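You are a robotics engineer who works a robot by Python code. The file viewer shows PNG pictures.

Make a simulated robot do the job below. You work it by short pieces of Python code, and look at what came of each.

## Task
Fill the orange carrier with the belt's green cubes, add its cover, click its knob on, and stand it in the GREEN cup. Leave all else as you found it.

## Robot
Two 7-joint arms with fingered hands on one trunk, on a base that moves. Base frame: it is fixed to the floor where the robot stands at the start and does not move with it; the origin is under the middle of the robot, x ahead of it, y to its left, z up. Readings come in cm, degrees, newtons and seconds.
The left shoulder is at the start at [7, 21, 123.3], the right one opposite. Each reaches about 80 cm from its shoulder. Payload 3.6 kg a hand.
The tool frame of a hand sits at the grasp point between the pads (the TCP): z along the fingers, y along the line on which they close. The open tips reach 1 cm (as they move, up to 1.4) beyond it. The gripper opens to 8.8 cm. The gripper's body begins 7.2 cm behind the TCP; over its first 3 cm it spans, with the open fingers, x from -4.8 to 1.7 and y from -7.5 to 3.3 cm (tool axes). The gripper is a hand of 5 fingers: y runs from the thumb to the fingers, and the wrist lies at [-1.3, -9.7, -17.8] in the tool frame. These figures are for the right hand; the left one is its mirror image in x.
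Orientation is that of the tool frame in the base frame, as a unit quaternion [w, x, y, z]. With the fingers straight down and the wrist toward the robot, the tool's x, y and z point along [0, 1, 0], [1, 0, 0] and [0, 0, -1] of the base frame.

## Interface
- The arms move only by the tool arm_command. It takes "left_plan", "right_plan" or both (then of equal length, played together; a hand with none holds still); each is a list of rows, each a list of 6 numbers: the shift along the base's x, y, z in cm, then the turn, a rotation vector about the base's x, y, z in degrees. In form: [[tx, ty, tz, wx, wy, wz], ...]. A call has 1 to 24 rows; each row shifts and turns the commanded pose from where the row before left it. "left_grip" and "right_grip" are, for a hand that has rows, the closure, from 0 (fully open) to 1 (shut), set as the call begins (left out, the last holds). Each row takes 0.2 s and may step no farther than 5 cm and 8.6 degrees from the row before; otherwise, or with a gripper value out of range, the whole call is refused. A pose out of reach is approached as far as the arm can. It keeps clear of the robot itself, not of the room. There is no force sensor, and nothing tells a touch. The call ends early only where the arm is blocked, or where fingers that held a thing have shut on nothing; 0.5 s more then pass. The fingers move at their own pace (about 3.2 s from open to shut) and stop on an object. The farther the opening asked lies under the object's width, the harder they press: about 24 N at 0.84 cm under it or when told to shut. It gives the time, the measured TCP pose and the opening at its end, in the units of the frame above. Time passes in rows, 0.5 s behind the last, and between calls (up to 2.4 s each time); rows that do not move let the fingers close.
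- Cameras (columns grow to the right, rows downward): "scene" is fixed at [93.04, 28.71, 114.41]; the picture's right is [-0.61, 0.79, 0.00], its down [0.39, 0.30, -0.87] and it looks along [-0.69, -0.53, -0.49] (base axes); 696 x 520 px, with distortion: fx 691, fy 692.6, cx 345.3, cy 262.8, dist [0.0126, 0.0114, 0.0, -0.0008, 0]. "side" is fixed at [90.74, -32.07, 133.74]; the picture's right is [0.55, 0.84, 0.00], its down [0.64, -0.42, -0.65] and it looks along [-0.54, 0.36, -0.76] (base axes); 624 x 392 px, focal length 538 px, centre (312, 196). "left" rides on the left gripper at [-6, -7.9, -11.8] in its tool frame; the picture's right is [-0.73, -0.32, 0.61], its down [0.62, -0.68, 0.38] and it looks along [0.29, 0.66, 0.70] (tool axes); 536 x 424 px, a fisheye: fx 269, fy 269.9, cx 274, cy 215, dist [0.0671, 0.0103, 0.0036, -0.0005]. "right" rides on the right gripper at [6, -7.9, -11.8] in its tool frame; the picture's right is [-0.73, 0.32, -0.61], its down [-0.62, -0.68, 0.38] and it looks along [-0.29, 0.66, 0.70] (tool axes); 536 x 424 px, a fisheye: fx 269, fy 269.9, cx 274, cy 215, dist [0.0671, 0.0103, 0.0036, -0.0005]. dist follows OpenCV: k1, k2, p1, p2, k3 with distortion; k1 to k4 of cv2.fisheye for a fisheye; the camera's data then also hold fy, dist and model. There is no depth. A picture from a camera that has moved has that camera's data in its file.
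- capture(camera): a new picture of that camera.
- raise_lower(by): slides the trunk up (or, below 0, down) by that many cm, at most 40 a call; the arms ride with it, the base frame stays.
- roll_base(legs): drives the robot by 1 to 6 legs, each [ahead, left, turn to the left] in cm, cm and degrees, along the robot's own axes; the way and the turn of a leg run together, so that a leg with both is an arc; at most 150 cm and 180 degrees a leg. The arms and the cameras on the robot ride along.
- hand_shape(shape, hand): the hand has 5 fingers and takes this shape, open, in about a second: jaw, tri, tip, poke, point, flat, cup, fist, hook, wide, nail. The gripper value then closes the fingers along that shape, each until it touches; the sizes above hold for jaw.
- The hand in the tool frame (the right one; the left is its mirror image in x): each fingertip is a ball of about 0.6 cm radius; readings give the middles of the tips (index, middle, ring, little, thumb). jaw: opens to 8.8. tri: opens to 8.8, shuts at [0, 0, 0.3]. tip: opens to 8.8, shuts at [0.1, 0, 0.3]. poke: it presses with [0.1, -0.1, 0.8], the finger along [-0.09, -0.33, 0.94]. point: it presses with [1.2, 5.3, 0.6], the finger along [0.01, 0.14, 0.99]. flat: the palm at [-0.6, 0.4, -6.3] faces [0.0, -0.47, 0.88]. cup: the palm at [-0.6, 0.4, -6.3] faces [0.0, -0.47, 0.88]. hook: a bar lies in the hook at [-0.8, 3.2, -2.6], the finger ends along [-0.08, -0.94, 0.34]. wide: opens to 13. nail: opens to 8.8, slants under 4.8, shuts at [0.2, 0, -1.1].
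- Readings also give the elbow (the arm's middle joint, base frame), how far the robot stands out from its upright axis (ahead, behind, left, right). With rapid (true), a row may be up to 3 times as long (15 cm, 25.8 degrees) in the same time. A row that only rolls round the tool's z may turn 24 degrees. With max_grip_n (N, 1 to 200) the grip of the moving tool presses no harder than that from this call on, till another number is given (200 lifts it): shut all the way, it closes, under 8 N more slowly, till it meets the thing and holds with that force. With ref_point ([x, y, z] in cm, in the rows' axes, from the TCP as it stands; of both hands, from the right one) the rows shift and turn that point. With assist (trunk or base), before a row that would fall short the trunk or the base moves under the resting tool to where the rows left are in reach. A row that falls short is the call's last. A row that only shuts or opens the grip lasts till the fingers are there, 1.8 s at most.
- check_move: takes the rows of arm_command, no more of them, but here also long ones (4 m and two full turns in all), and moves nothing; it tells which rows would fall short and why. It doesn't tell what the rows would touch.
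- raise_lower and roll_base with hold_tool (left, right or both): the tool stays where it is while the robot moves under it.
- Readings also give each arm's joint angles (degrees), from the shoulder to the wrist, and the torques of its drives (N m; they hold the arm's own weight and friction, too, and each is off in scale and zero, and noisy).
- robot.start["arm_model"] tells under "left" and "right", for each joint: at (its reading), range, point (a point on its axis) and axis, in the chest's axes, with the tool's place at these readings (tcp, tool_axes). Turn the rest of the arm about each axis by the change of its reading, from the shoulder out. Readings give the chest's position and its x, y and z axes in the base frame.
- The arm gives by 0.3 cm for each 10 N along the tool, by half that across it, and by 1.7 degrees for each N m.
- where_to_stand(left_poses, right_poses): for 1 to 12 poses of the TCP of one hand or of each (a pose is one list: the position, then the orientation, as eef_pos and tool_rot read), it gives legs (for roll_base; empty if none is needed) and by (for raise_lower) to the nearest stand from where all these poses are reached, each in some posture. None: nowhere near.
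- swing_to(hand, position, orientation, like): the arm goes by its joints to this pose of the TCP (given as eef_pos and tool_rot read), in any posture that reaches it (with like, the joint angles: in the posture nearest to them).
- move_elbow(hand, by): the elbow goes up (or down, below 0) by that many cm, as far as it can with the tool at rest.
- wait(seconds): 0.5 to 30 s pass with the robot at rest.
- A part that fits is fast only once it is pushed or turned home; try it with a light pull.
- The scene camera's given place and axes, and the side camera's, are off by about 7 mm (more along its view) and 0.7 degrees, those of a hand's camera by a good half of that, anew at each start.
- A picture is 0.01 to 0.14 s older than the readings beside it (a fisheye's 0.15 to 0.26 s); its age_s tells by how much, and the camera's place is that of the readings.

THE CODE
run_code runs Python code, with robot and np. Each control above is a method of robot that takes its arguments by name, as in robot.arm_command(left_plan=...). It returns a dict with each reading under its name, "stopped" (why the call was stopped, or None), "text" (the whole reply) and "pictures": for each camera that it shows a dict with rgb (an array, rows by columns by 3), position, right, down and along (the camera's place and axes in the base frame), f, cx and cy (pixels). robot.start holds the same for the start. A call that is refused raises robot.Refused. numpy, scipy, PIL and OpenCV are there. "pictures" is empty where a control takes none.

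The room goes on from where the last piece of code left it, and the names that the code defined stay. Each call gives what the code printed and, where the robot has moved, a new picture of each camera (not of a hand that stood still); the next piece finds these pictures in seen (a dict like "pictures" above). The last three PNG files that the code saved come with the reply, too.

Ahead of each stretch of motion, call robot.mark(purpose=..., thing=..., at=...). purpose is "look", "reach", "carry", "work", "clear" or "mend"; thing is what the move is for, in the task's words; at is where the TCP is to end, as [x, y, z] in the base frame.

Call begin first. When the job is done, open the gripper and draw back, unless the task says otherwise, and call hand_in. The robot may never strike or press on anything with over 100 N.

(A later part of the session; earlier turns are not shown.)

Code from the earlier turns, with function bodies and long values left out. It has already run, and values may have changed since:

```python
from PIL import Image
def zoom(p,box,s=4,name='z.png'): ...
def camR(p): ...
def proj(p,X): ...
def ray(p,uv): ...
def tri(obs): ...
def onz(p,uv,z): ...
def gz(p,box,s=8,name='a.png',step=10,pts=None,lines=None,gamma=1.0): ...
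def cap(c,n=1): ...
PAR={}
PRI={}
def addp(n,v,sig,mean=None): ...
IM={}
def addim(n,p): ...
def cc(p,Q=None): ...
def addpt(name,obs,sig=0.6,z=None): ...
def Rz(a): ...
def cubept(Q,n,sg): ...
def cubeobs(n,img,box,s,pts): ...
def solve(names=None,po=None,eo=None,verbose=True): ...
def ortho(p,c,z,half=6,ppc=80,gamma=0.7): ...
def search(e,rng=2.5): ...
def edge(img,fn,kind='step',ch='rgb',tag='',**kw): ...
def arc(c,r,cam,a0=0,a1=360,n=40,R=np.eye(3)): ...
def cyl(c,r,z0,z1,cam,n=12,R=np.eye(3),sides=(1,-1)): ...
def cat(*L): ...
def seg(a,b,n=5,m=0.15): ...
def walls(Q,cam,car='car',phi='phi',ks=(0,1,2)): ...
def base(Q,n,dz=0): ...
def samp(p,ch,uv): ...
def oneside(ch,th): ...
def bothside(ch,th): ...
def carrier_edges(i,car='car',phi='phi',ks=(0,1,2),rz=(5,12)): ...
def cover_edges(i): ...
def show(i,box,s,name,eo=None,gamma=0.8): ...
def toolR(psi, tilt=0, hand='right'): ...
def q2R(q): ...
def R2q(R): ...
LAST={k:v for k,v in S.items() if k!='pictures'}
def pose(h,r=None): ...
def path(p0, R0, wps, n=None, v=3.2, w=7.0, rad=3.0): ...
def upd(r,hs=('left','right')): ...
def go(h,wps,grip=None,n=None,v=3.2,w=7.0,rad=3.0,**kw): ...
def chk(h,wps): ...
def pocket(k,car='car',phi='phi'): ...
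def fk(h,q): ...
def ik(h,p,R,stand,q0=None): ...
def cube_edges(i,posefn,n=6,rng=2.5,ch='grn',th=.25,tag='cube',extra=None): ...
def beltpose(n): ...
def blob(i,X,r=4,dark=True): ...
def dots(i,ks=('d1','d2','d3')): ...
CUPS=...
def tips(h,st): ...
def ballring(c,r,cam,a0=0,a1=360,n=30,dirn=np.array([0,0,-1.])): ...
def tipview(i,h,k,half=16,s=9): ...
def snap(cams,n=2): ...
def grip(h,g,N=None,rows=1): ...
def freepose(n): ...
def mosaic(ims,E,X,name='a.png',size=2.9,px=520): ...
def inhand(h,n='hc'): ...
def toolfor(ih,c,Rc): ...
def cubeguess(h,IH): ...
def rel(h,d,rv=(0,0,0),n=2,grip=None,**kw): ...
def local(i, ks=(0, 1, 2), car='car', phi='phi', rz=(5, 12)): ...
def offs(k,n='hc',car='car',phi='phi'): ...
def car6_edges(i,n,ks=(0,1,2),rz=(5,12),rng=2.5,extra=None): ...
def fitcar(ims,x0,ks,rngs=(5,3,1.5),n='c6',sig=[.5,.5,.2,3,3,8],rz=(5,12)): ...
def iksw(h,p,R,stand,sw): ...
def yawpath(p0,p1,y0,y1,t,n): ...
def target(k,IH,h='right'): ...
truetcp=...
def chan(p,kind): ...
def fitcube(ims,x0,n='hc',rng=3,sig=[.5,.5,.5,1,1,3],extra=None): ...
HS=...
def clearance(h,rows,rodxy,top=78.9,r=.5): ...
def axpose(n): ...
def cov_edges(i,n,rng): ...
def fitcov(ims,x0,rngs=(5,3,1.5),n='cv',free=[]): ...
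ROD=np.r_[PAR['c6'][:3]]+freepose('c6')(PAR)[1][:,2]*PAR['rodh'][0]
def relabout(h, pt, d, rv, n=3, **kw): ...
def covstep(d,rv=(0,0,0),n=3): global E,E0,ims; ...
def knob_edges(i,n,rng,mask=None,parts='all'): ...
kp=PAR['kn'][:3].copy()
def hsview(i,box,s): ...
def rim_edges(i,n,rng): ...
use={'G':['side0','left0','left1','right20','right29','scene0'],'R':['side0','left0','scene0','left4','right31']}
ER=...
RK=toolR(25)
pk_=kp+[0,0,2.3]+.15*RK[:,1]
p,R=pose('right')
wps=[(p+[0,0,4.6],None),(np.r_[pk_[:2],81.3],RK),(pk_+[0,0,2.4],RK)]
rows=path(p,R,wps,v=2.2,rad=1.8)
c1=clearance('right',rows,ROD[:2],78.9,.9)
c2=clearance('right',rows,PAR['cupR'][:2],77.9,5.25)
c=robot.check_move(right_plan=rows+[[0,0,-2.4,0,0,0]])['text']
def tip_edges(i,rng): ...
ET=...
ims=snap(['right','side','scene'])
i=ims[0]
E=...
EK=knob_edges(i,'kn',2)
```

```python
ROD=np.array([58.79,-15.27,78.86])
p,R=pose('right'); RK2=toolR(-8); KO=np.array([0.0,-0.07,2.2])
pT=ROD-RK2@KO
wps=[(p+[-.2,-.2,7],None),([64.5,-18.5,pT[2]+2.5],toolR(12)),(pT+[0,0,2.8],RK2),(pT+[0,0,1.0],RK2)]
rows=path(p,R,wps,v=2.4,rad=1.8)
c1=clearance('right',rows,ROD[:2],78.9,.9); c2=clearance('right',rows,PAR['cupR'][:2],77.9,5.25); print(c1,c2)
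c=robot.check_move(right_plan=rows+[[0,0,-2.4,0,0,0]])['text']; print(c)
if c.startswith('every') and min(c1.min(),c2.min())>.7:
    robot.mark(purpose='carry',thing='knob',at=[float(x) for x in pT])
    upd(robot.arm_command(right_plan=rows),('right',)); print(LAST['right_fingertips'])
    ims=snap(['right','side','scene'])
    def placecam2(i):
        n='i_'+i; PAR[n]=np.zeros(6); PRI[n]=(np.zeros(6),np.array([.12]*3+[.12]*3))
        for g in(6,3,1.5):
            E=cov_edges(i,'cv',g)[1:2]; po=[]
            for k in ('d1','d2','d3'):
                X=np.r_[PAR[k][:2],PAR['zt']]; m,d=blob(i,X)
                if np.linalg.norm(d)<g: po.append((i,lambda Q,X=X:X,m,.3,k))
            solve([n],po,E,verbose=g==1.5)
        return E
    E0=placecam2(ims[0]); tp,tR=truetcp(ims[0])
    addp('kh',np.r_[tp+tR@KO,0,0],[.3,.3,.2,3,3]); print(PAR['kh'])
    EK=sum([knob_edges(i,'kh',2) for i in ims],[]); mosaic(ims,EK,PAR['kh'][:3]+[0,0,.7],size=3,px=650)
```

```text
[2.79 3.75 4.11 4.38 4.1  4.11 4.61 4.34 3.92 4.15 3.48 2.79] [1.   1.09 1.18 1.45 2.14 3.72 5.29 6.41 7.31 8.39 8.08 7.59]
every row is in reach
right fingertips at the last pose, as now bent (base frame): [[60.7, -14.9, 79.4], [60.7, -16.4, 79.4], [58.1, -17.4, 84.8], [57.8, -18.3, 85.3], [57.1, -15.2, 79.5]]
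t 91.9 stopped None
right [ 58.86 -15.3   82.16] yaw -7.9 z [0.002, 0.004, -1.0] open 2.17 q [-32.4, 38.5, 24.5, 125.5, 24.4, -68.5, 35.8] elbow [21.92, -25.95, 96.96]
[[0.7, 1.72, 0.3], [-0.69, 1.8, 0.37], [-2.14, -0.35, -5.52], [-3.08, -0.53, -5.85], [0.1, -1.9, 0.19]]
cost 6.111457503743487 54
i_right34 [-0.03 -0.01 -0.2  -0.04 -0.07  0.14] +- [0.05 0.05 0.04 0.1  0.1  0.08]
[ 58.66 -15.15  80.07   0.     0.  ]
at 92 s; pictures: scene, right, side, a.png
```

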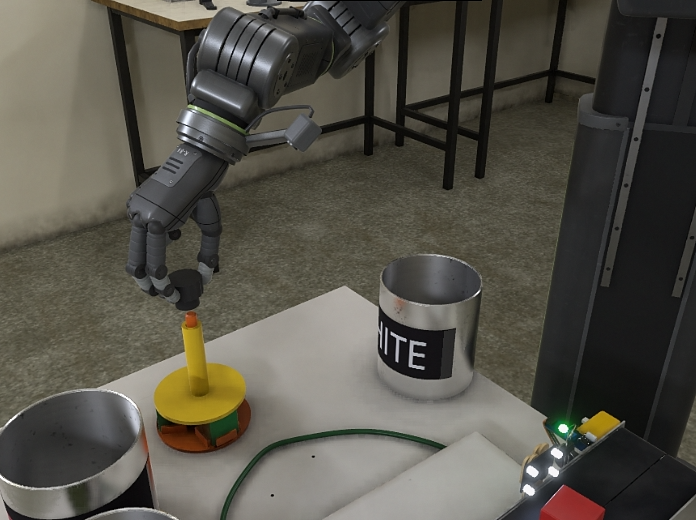

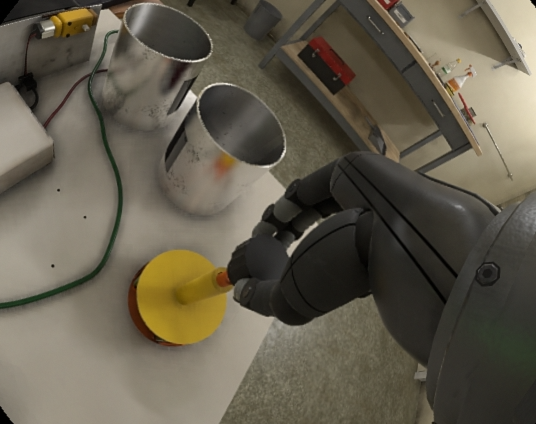

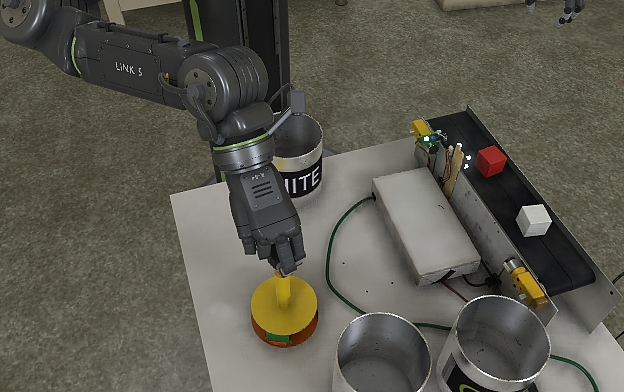

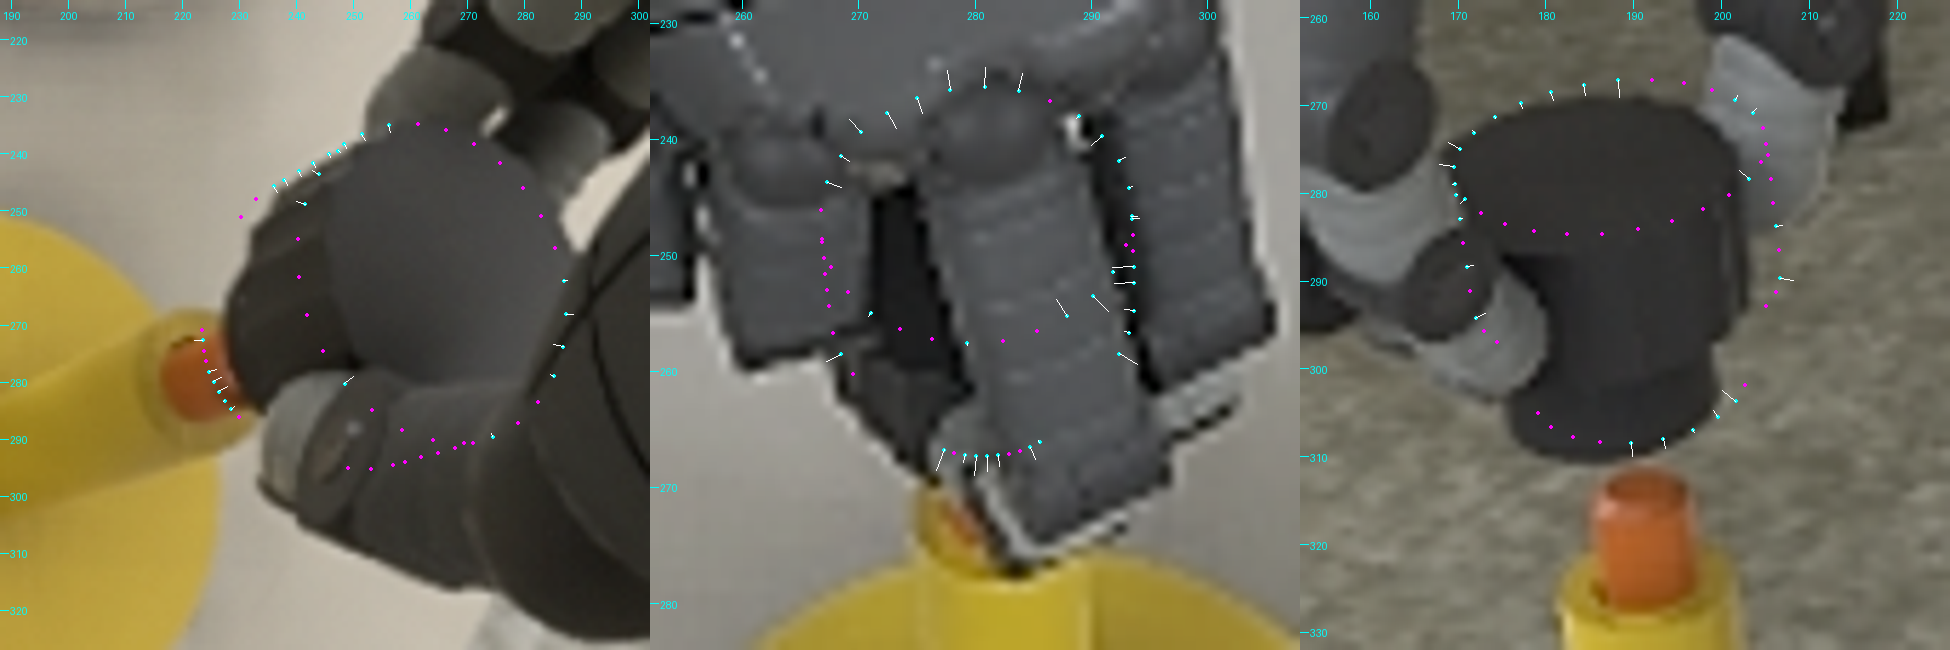

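```python
def kmask(p,m,n):
    if p['cam']=='right': return ~((m[:,1]>276)&(m[:,0]>232))&~((m[:,0]>285)&(m[:,1]>255))
    C=cc(p); pp,R=pose('right',p['st']); X=PAR['kh'][:3]-R@KO+np.array([[.72,1.75,.33],[.8,2.7,-.4],[-.7,1.8,.35]])@R.T
    uv=proj(C,X); return (np.linalg.norm(m[:,None]-uv[None],axis=2)>8.5).all(1)
def placecam2(i,near=True):
    n='i_'+i; PAR[n]=np.zeros(6); PRI[n]=(np.zeros(6),np.array([.1]*3+[.12]*3))
    for g in(5,3,1.5):
        E=cov_edges(i,'cv',g)[:2]; po=[]
        if near:
            mk=lambda p,m,n:m[:,0]<226
            E.append(edge(i,lambda Q,c:arc(np.r_[ROD[:2],Q['cv'][2]+Q['tubh'][0]],.5,c,-80,80,10),rng=min(g,3),mask=mk))
        for k in ('d1','d2','d3'):
            X=np.r_[PAR[k][:2],PAR['zt']]; m,d=blob(i,X)
            if np.linalg.norm(d)<g: po.append((i,lambda Q,X=X:X,m,.3,k))
        solve([n],po,E,verbose=g==1.5)
    return E
def fitknob(ims,x0,rngs=(4,2.5,1.5),sig=[.3,.3,.3,2,2]):
    addp('kh',x0,sig)
    for g in rngs:
        EK=sum([knob_edges(i,'kh',g,kmask) for i in ims],[])
        for e in EK: e['thr']=1.5; search(e,g)
        solve(['kh'],[],EK,verbose=g==rngs[-1])
    return EK
cvs=PAR['cv'].copy()
fitcov(['side34','scene34','side32','scene32'],cvs,(2,1.5))
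PAR['cv'][3:]=0; PRI['cv']=(PAR['cv'].copy(),np.array([1,1,1,.01,.01])); solve(['cv'],[],sum([cov_edges(i,'cv',1.5) for i in ['side34','scene34','side32','scene32']],[]))
E0=placecam2(ims[0]); print(truetcp(ims[0])[0])
EK=fitknob([ims[0],ims[2]],[58.85,-15.36,79.9,0,0]); print('knob minus rod',PAR['kh'][:3]-ROD)
mosaic([ims[0],ims[2]],EK+E0,PAR['kh'][:3]+[0,0,.2],size=3,px=800)
```

```text
cost 8.883076199508123 170
cv [ 58.82 -15.23  69.49  -0.11   0.14] +- [0.01 0.01 0.02 0.21 0.2 ]
cost 9.20955056372335 171
cv [ 58.82 -15.22  69.49  -0.     0.  ] +- [0.01 0.01 0.02 0.01 0.01]
cost 8.309338677527963 80
i_right34 [-0.03 -0.06 -0.17 -0.02 -0.12  0.04] +- [0.04 0.04 0.04 0.09 0.09 0.07]
[ 58.78 -15.16  82.26]
cost 7.766539995638272 71
kh [ 58.94 -15.4   79.92  -2.09  -0.9 ] +- [0.03 0.03 0.02 0.66 0.7 ]
knob minus rod [ 0.15 -0.13  1.06]
at 92 s; pictures: a.png
```

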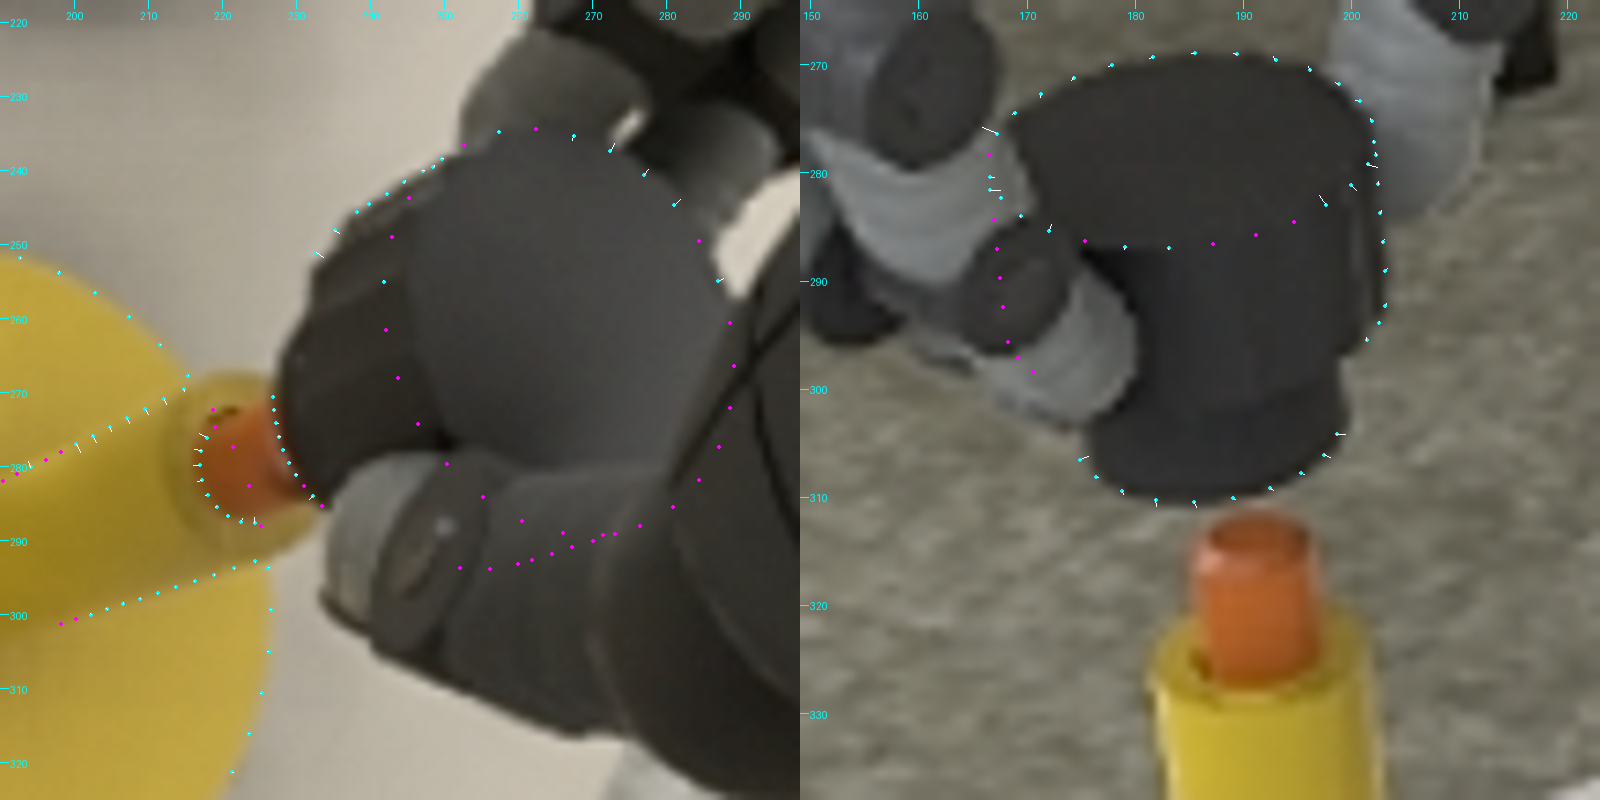

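```python
addp('kt',1.48,.1)
def knob_edges(i,n,rng,mask=None):
    pf=axpose(n)
    def head(Q,c):
        b,R=pf(Q); rk,hk,hb,rn=Q['kg']; z=R[:,2]
        return cat(arc(b+z*hk,Q['kt'][0],c,0,360,40,R),cyl(b,rk,hb+.2,hk-.3,c,5,R),arc(b+z*hb,rk,c,58,85,3,R),arc(b+z*hb,rk,c,-85,-58,3,R))
    def neck(Q,c):
        b,R=pf(Q); rk,hk,hb,rn=Q['kg']; return arc(b,rn,c,-an,an,16,R)
    v=cc(i)['position']-PAR[n][:3]; el=np.degrees(np.arctan2(v[2],np.hypot(*v[:2]))); an=90 if el<42 else (55 if el<56 else 40)
    return [edge(i,head,tag='kh',rng=rng,mask=mask,thr=1.5)]+([edge(i,neck,tag='kn',rng=rng,mask=mask,thr=1.5)] if el<62 else [])
def m32(p,m,n): return m[:,1]<292
for g in (4,2.5,1.5):
    EA=sum([knob_edges(i,'kn',min(g,2)) for i in ['left4','right4','right10','left3']],[])
    EK=sum([knob_edges(i,'kh',g if 'right' in i else 1.5,kmask) for i in [ims[0],ims[2]]],[])
    po=[(ims[0],lambda Q,k=k:np.r_[Q[k][:2],Q['zt']],blob(ims[0],np.r_[PAR[k][:2],PAR['zt']])[0],.3,k) for k in('d1','d2','d3')]
    solve(['kh','kg','kt','kn','i_'+ims[0]],po,EA+EK+E0,verbose=g==1.5)
print('knob minus rod',PAR['kh'][:3]-ROD)
mosaic([ims[0],ims[2]],EK+E0,PAR['kh'][:3]+[0,0,.2],size=3,px=800)
show(ims[0],(40,175,250,350),6,'b.png',E0)
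for o in po: print(proj(cc(o[0]),o[1](PAR))[0]-o[2])
```

```text
cost 36.332820359319626 450
kh [ 58.9  -15.33  79.91   0.1    0.9 ] +- [0.03 0.03 0.02 0.54 0.66]
kg [1.56 2.79 1.29 1.07] +- [0.01 0.01 0.05 0.01]
kt [1.53] +- [0.01]
kn [ 65.86 -19.2   66.1    0.     0.  ] +- [0.01 0.01 0.   0.   0.  ]
i_right34 [-0.12 -0.03 -0.16  0.02  0.    0.04] +- [0.03 0.04 0.04 0.09 0.08 0.07]
knob minus rod [ 0.11 -0.06  1.05]
[-0.19 -0.07]
[0.   0.02]
[-0.1  -0.42]
at 92 s; pictures: a.png, b.png
```

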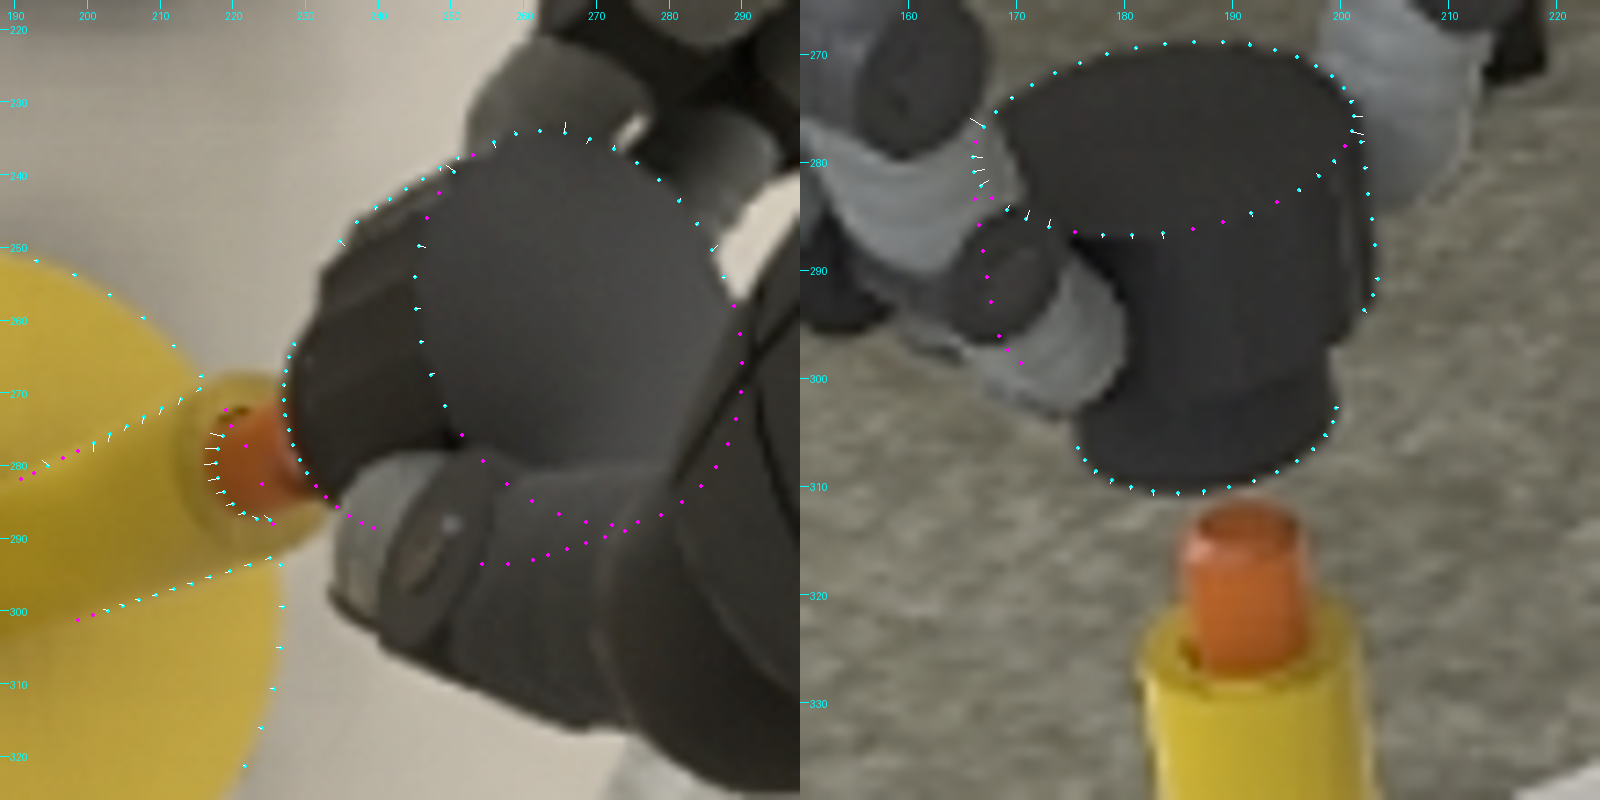

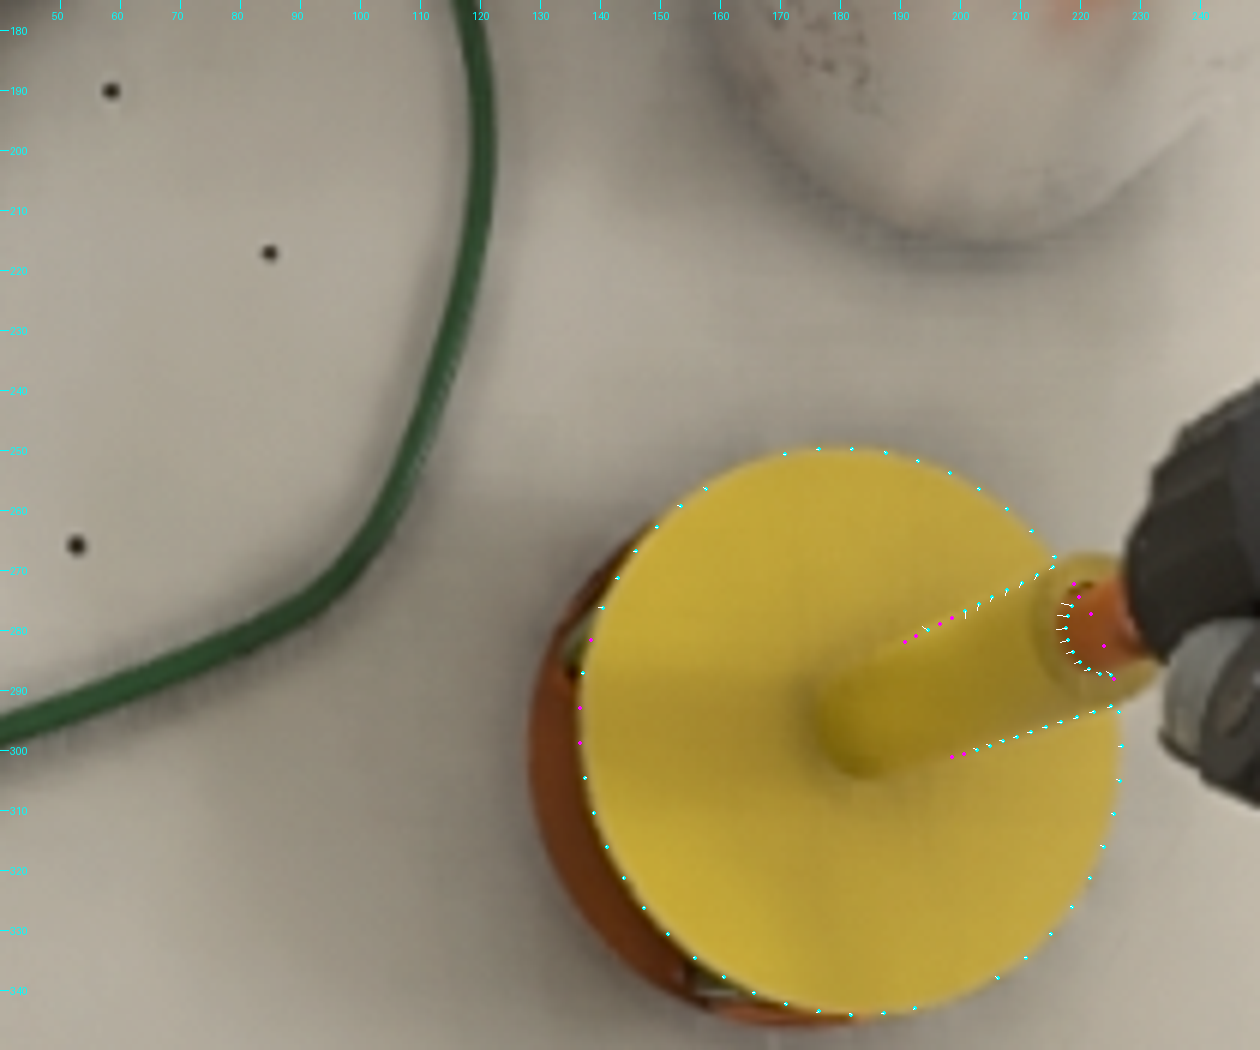

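```python
def rowcentre(i,v,u0,u1,ch):
    a=chan(IM[i],ch)[v,u0:u1]; g=np.diff(a); o=[]
    for j in (g[:len(g)//2].__abs__().argmax(), len(g)//2+g[len(g)//2:].__abs__().argmax()):
        w=np.abs(g[max(j-1,0):j+2]); o.append(u0+1+(w*np.arange(max(j-1,0),j+2)[:len(w)]).sum()/w.sum())
    return o
def axis_u(i,xy,v):
    q=proj(cc(i),[np.r_[xy,z] for z in np.linspace(85,70,50)]); return np.interp(v,q[:,1],q[:,0])
for v in (316,317,318,319): e=rowcentre('scene34',v,182,201,'org'); print(v,np.round(e,2),np.mean(e)-axis_u('scene34',ROD[:2],v+.5))
for v in (267,268): e=rowcentre('side33',v,274,289,'org'); print(v,np.round(e,2),np.mean(e)-axis_u('side33',ROD[:2],v+.5))
k0=PAR['kh'].copy(); mv=np.array([-0.14,0.09,-0.72])
rel('right',mv,n=3)
def knobmeas(x0):
    global ims,EK,E0
    ims=snap(['right','side','scene']); i=ims[0]
    E0=placecam2(i,False); addp('kh',x0,[.3,.3,.3,.7,.7])
    po=[(i,lambda Q,k=k:np.r_[Q[k][:2],Q['zt']],blob(i,np.r_[PAR[k][:2],PAR['zt']])[0],.3,k) for k in('d1','d2','d3')]
    for g in (4,2.5,1.5):
        EK=sum([knob_edges(j,'kh',g if 'right' in j else min(g,2.5),kmask) for j in [ims[0],ims[2]]],[])
        solve(['kh','i_'+i],po,EK+E0,verbose=g==1.5)
    print('knob minus rod',PAR['kh'][:3]-ROD)
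    mosaic([ims[0],ims[2]],EK+E0,PAR['kh'][:3]+[0,0,.2],size=3,px=800)
knobmeas(k0+np.r_[mv,0,0])
v0=int(proj(cc(ims[2]),PAR['kh'][:3])[0][1])
for v in (v0,v0+1,v0+2): e=rowcentre(ims[2],v,174,207,'lum'); print(v,np.round(e,2),np.mean(e)-axis_u(ims[2],ROD[:2],v+.5))
```

```text
316 [185.14 196.89] 0.404482944824025
317 [185.18 196.91] 0.3005463413517475
318 [185.2  196.93] 0.19358282494857804
319 [185.84 196.97] 0.3998560327629548
267 [277.12 286.94] 0.8417795247156619
268 [277.02 287.53] 1.0167871978690073
t 92.9 stopped None
right [ 58.75 -15.38  81.23] yaw -7.7 z [0.0, 0.003, -1.0] open 2.17 q [-32.5, 38.0, 23.9, 124.6, 23.7, -67.4, 35.5] elbow [21.56, -25.86, 97.19]
cost 6.220205336660342 69
i_right35 [-0.01 -0.01 -0.15 -0.02 -0.05  0.05] +- [0.04 0.04 0.04 0.1  0.09 0.07]
cost 15.421958178558324 169
kh [ 58.82 -15.34  79.18   0.19   1.13] +- [0.02 0.02 0.02 0.42 0.47]
i_right35 [-0.03 -0.   -0.14 -0.01 -0.02  0.04] +- [0.03 0.04 0.04 0.09 0.08 0.07]
knob minus rod [ 0.03 -0.07  0.32]
310 [176.78 200.76] -1.0613573803781264
311 [176.63 200.08] -1.6071881669346908
312 [176.75 198.81] -2.312313128466286
at 93 s; pictures: scene, right, side, a.png
```

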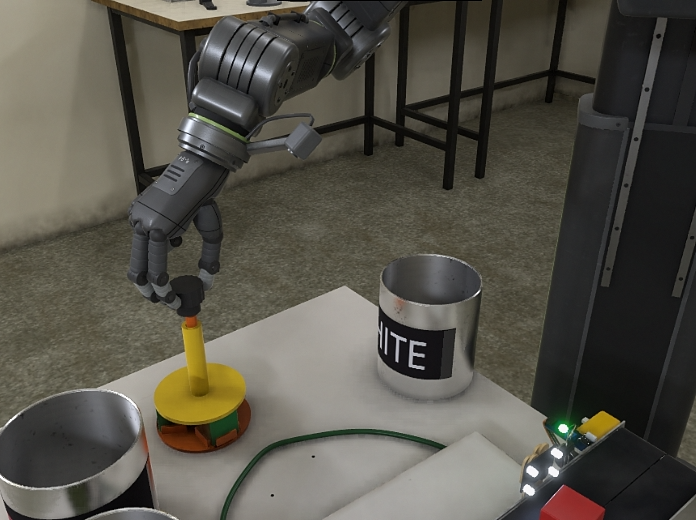

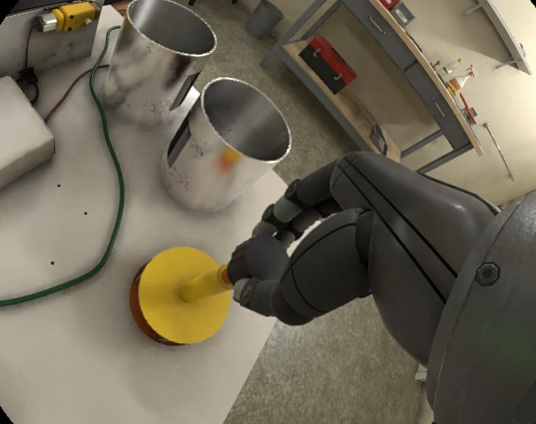

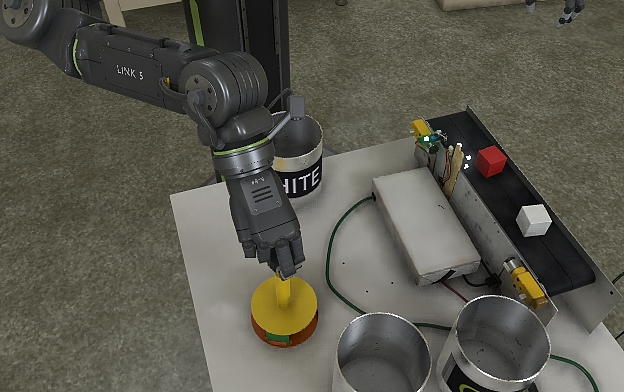

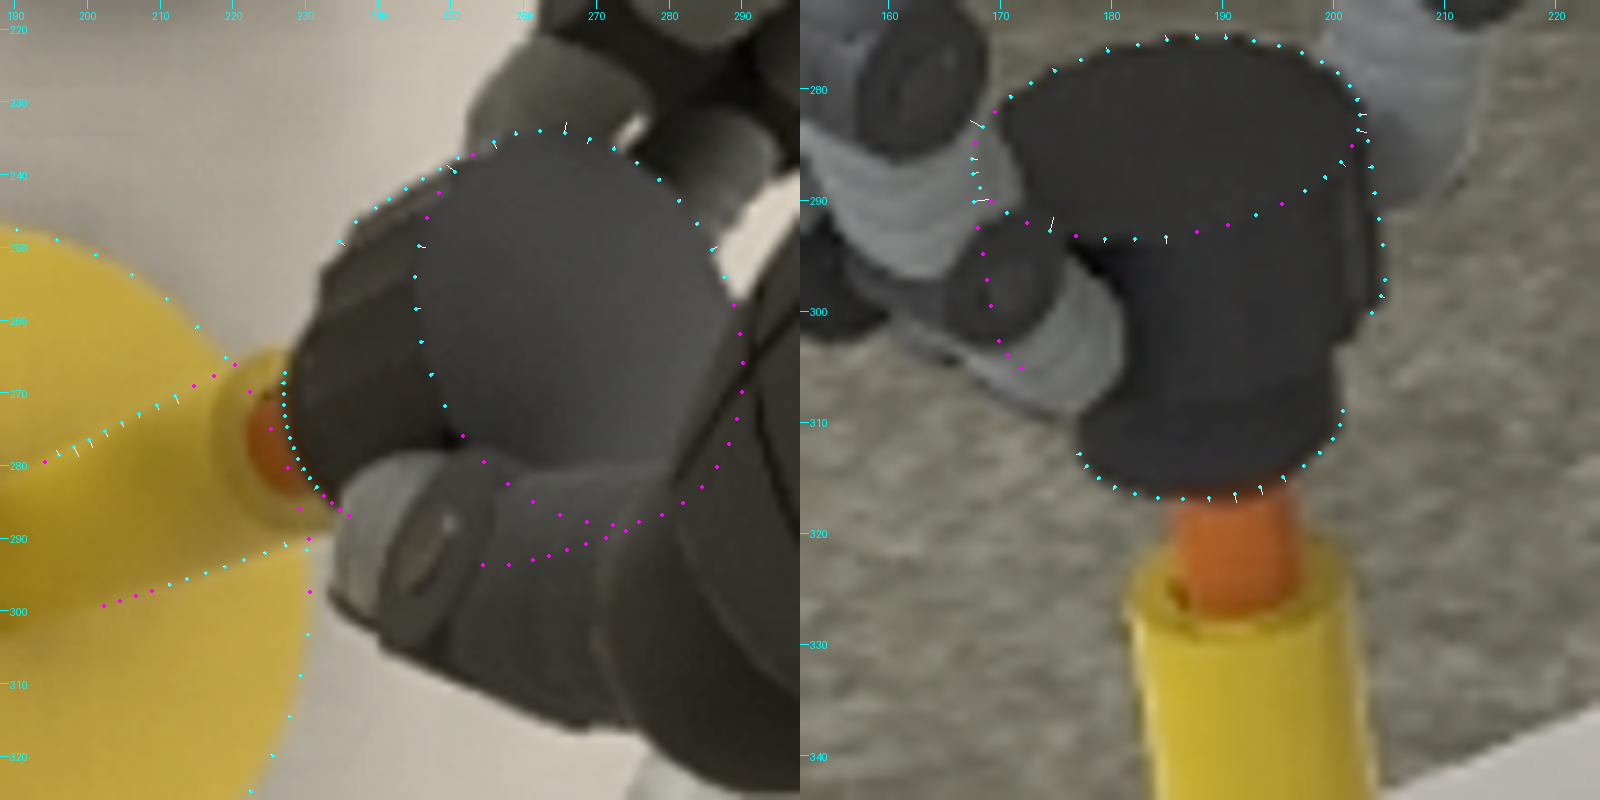

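```python
ROD=np.array([58.785,-15.24,78.86])
k0=PAR['kh'].copy(); mv=np.array([-0.03,0.09,-0.14]); rel('right',mv,n=2); knobmeas(k0+np.r_[mv,0,0])
d=PAR['kh'][:3]-ROD
def force(t0,st=None):
    st=st or LAST; q=st['right_joint angles']; a,B,pts,ax=fk('right',q); C=np.array(st['chest axes']).T
    J=np.cross(ax,a-pts)/100; dt=np.array(st['right_joint torques'])-t0; w=np.array([1,1,1,1,3,3,3.])
    return C@np.linalg.lstsq(J*w[:,None],-dt*w,rcond=None)[0]
T0=np.array(LAST['right_joint torques']); print(T0)
if np.linalg.norm(d[:2])<.08:
    robot.mark(purpose='work',thing='knob',at=[58.75,-15.25,80])
    k0=PAR['kh'].copy(); mv=np.array([0,0,-0.6]); rel('right',mv,n=4); print('force',force(T0),LAST['right_fingertips']); knobmeas(k0+np.r_[mv*.8,0,0])
```

```text
t 93.7 stopped None
right [ 58.77 -15.23  81.2 ] yaw -7.7 z [0.0, 0.003, -1.0] open 2.17 q [-32.5, 37.7, 23.6, 124.6, 23.4, -67.2, 35.5] elbow [21.78, -25.65, 97.1]
cost 6.522262764212915 71
i_right36 [ 0.04 -0.07 -0.13  0.03 -0.02  0.04] +- [0.04 0.04 0.04 0.1  0.1  0.07]
cost 14.034271028741648 168
kh [ 58.74 -15.33  78.99   0.16   1.18] +- [0.02 0.02 0.02 0.4  0.45]
i_right36 [ 0.02 -0.06 -0.12  0.04 -0.01  0.04] +- [0.03 0.04 0.04 0.09 0.08 0.07]
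knob minus rod [-0.05 -0.09  0.13]
[ 1.21  5.57  3.36  4.71 -0.33  0.5   0.04]
at 94 s; pictures: scene, side, a.png
```

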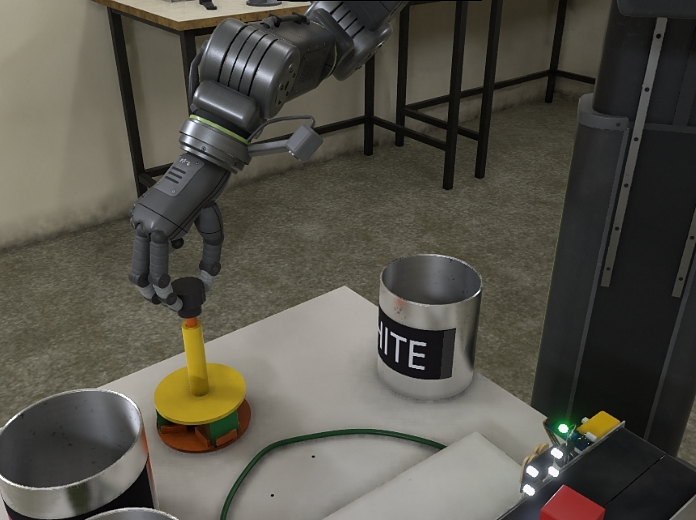

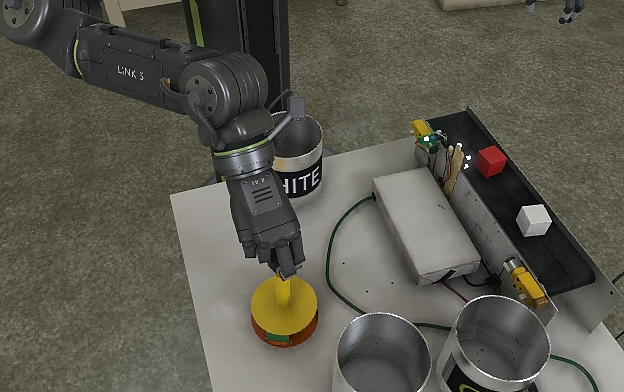

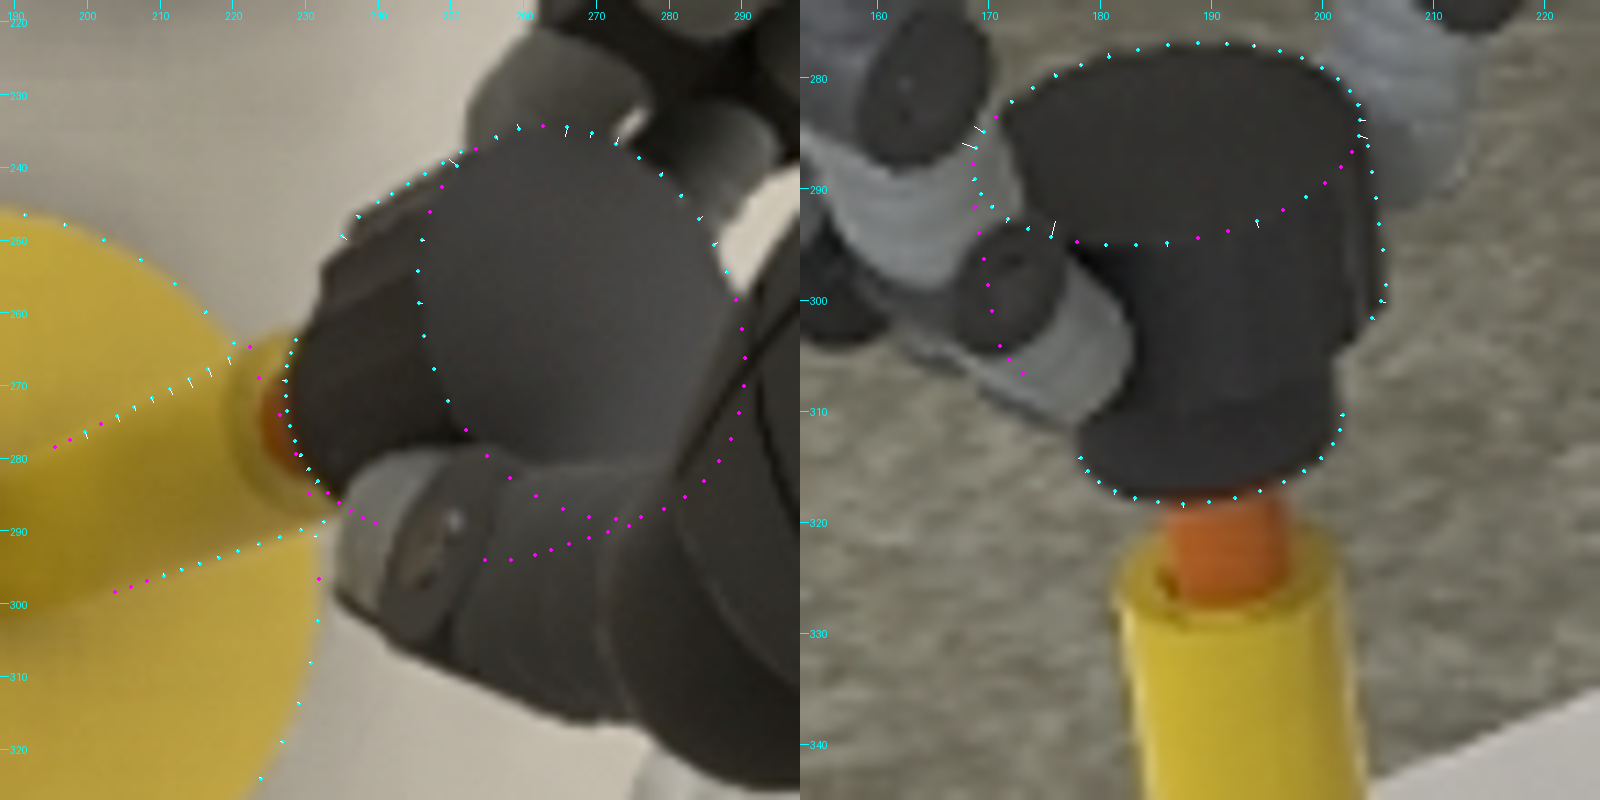

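```python
o=[]
for i in ['right34','right35','right36']:
    C=cc(i); zt_=PAR['cv'][2]+PAR['tubh'][0]
    pts=np.vstack([arc(np.r_[PAR['cv'][:2],zt_],.88,C['position'],n=30)[0],arc(np.r_[ROD[:2],zt_],.48,C['position'],n=20)[0]])
    o.append(np.array(gz(C,(205,252,255,302),13,None,pts=pts,gamma=.7)))
Image.fromarray(np.hstack(o)).save('a.png')
```

```text
at 94 s; pictures: a.png
```

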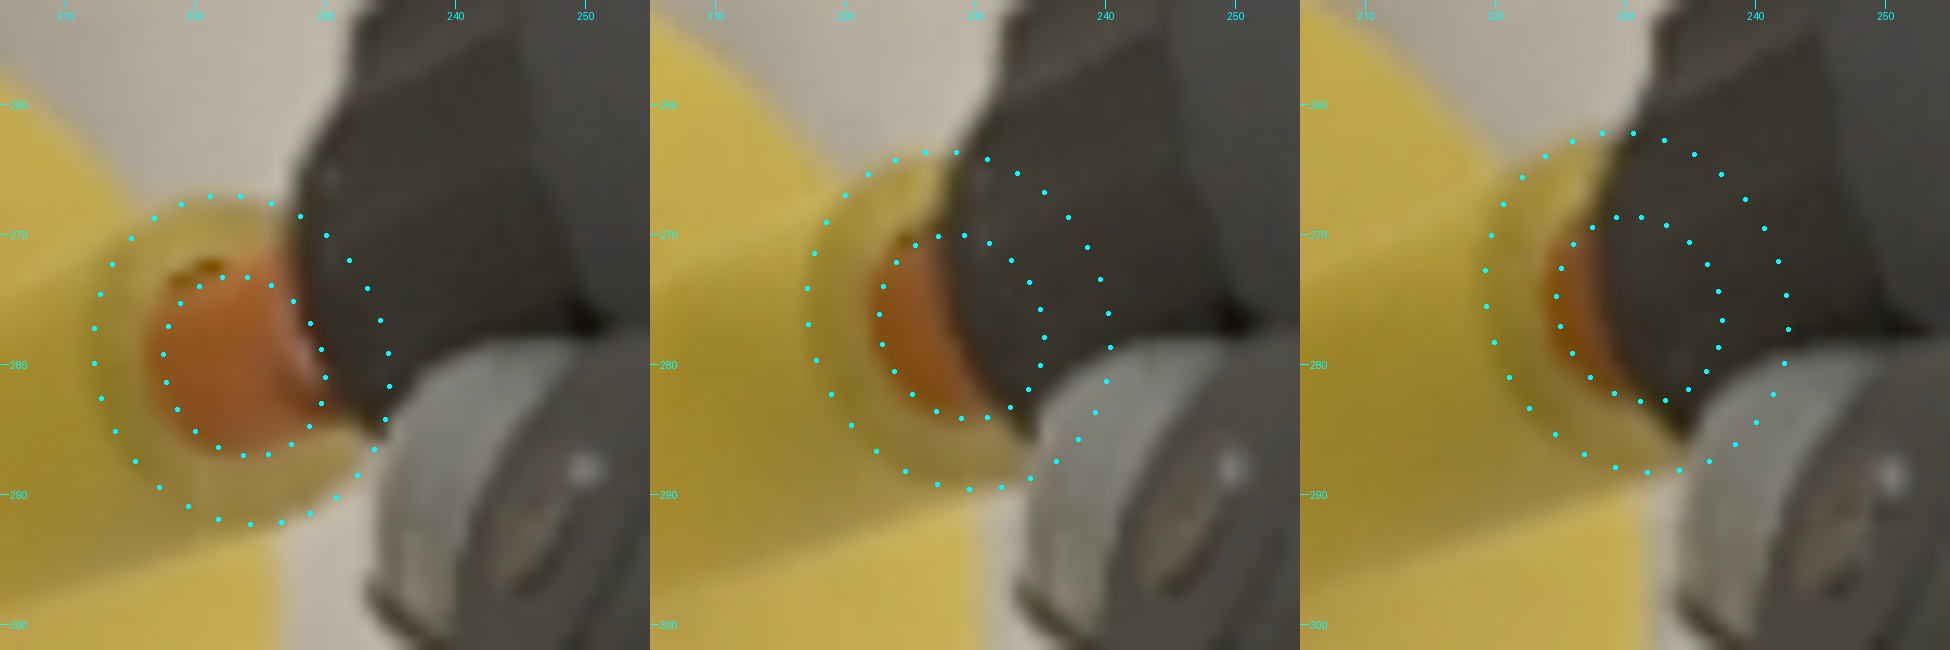

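```python
robot.mark(purpose='work',thing='knob',at=[58.8,-15.2,80])
k0=PAR['kh'].copy()
upd(robot.arm_command(right_plan=[[0.035,0.07,0,0,0,0],[0,0,-.1,0,0,0],[0,0,-.15,0,0,0],[0,0,-.15,0,0,0],[0,0,-.15,0,0,0]]),('right',))
print('force',force(T0),LAST['right_joint torques'],LAST['right_fingertips']); knobmeas(k0+[.03,.07,-.45,0,0])
```

```text
t 95.1 stopped None
right [ 58.75 -15.12  80.73] yaw -7.7 z [0.0, 0.003, -1.0] open 2.17 q [-32.3, 37.3, 22.9, 124.1, 22.7, -66.5, 35.6] elbow [21.67, -25.44, 96.93]
force [-1.58 -0.11  2.03] [1.47, 5.51, 3.07, 4.13, -0.31, 0.53, 0.01] [[0.7, 1.72, 0.3], [-0.69, 1.8, 0.37], [-2.14, -0.35, -5.52], [-3.08, -0.53, -5.85], [0.03, -1.91, 0.22]]
cost 6.272453854276508 71
i_right37 [-0.03 -0.04 -0.07 -0.03 -0.04  0.02] +- [0.04 0.04 0.04 0.1  0.1  0.07]
cost 14.869653681084639 171
kh [ 58.72 -15.21  78.53   0.09   1.17] +- [0.02 0.02 0.02 0.41 0.44]
i_right37 [-0.06 -0.03 -0.06 -0.02 -0.01  0.02] +- [0.03 0.04 0.04 0.09 0.08 0.07]
knob minus rod [-0.07  0.03 -0.33]
at 95 s; pictures: scene, right, side, a.png
```

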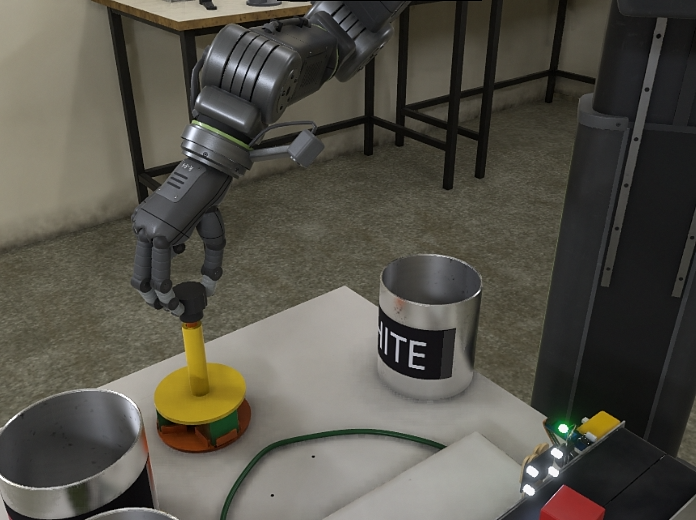

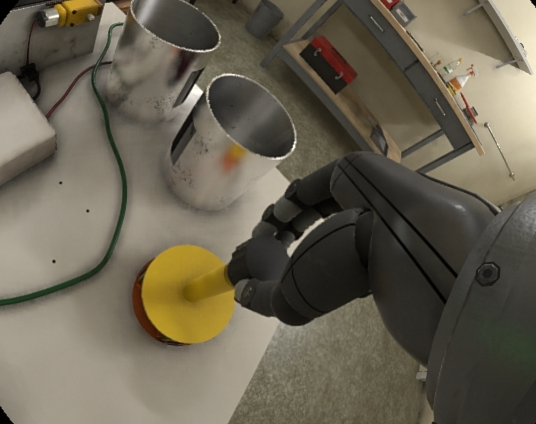

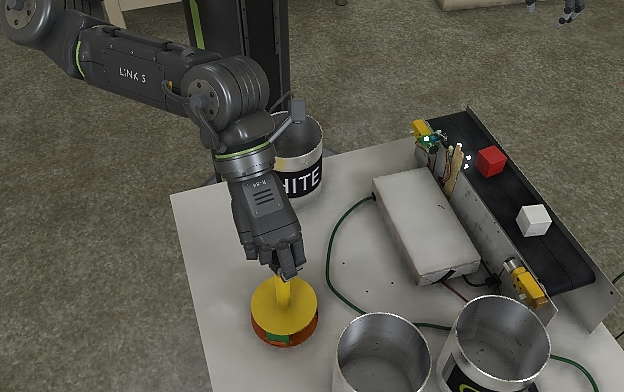

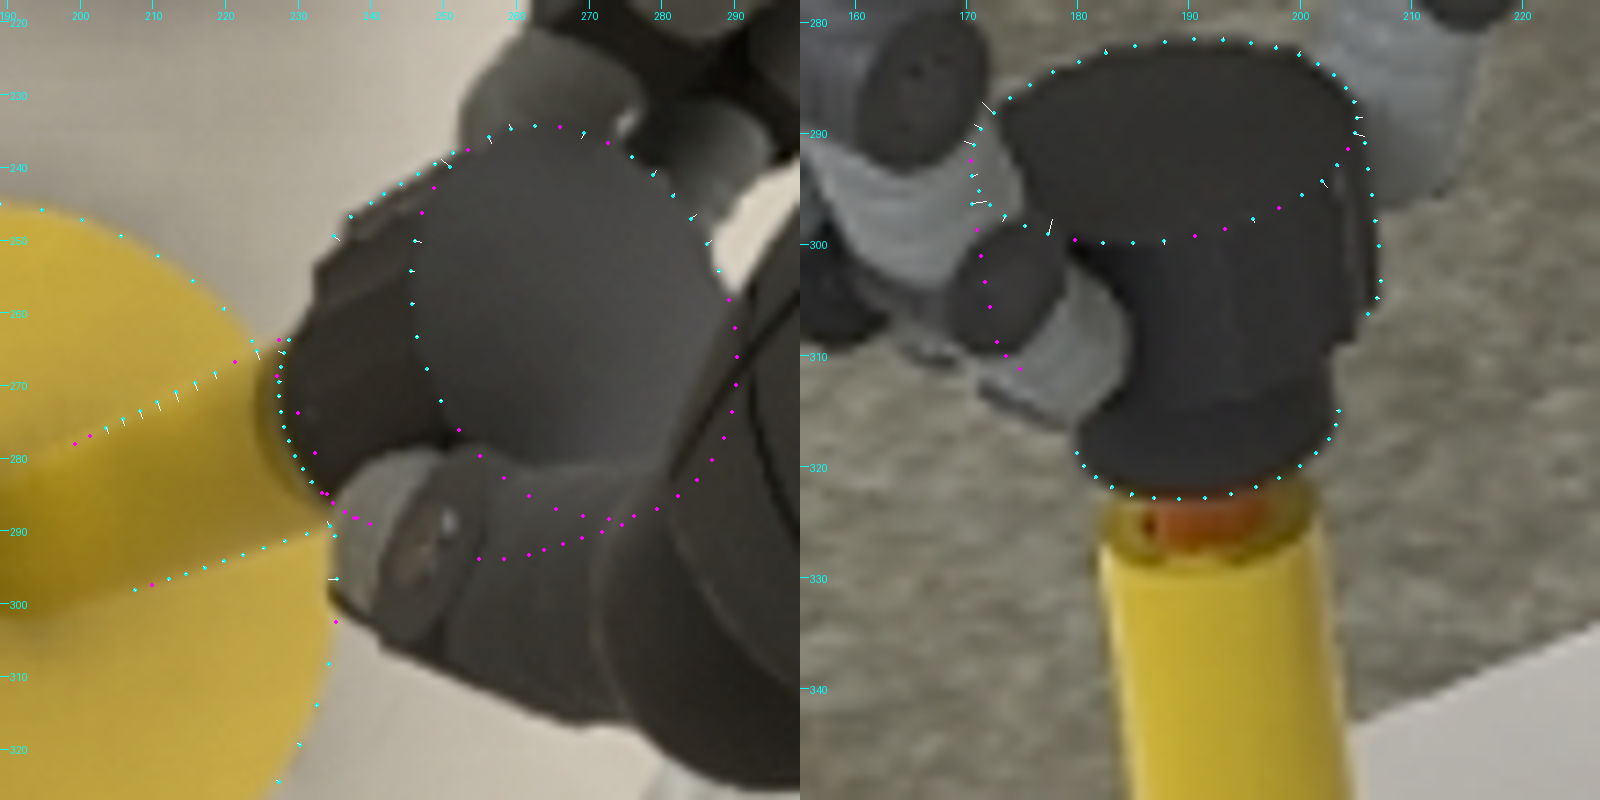

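```python
k0=PAR['kh'].copy()
rel('right',[0.05,-0.02,-0.8],n=4)
print('force',force(T0),LAST['right_joint torques'],LAST['right_fingertips']); knobmeas(k0+[.03,0,-.55,0,0])
```

```text
t 96.3 stopped None
right [ 58.71 -15.12  79.99] yaw -7.7 z [0.002, 0.001, -1.0] open 2.17 q [-32.0, 36.9, 22.2, 122.9, 22.1, -65.4, 35.3] elbow [21.48, -25.34, 96.8]
force [-1.34  0.21  3.8 ] [1.34, 5.6, 2.54, 3.29, -0.2, 0.19, 0.02] [[0.7, 1.72, 0.3], [-0.69, 1.8, 0.37], [-2.14, -0.35, -5.52], [-3.08, -0.53, -5.85], [0.03, -1.91, 0.22]]
cost 4.7086469999397025 64
i_right38 [ 0.02 -0.02 -0.05  0.01 -0.01 -0.09] +- [0.04 0.04 0.04 0.1  0.1  0.07]
cost 11.099986317736906 160
kh [ 58.76 -15.24  77.85   0.24   1.19] +- [0.02 0.02 0.02 0.41 0.48]
i_right38 [ 0.02 -0.02 -0.05  0.   -0.01 -0.09] +- [0.03 0.04 0.04 0.09 0.08 0.07]
knob minus rod [-0.03 -0.   -1.01]
at 96 s; pictures: scene, right, side, a.png
```

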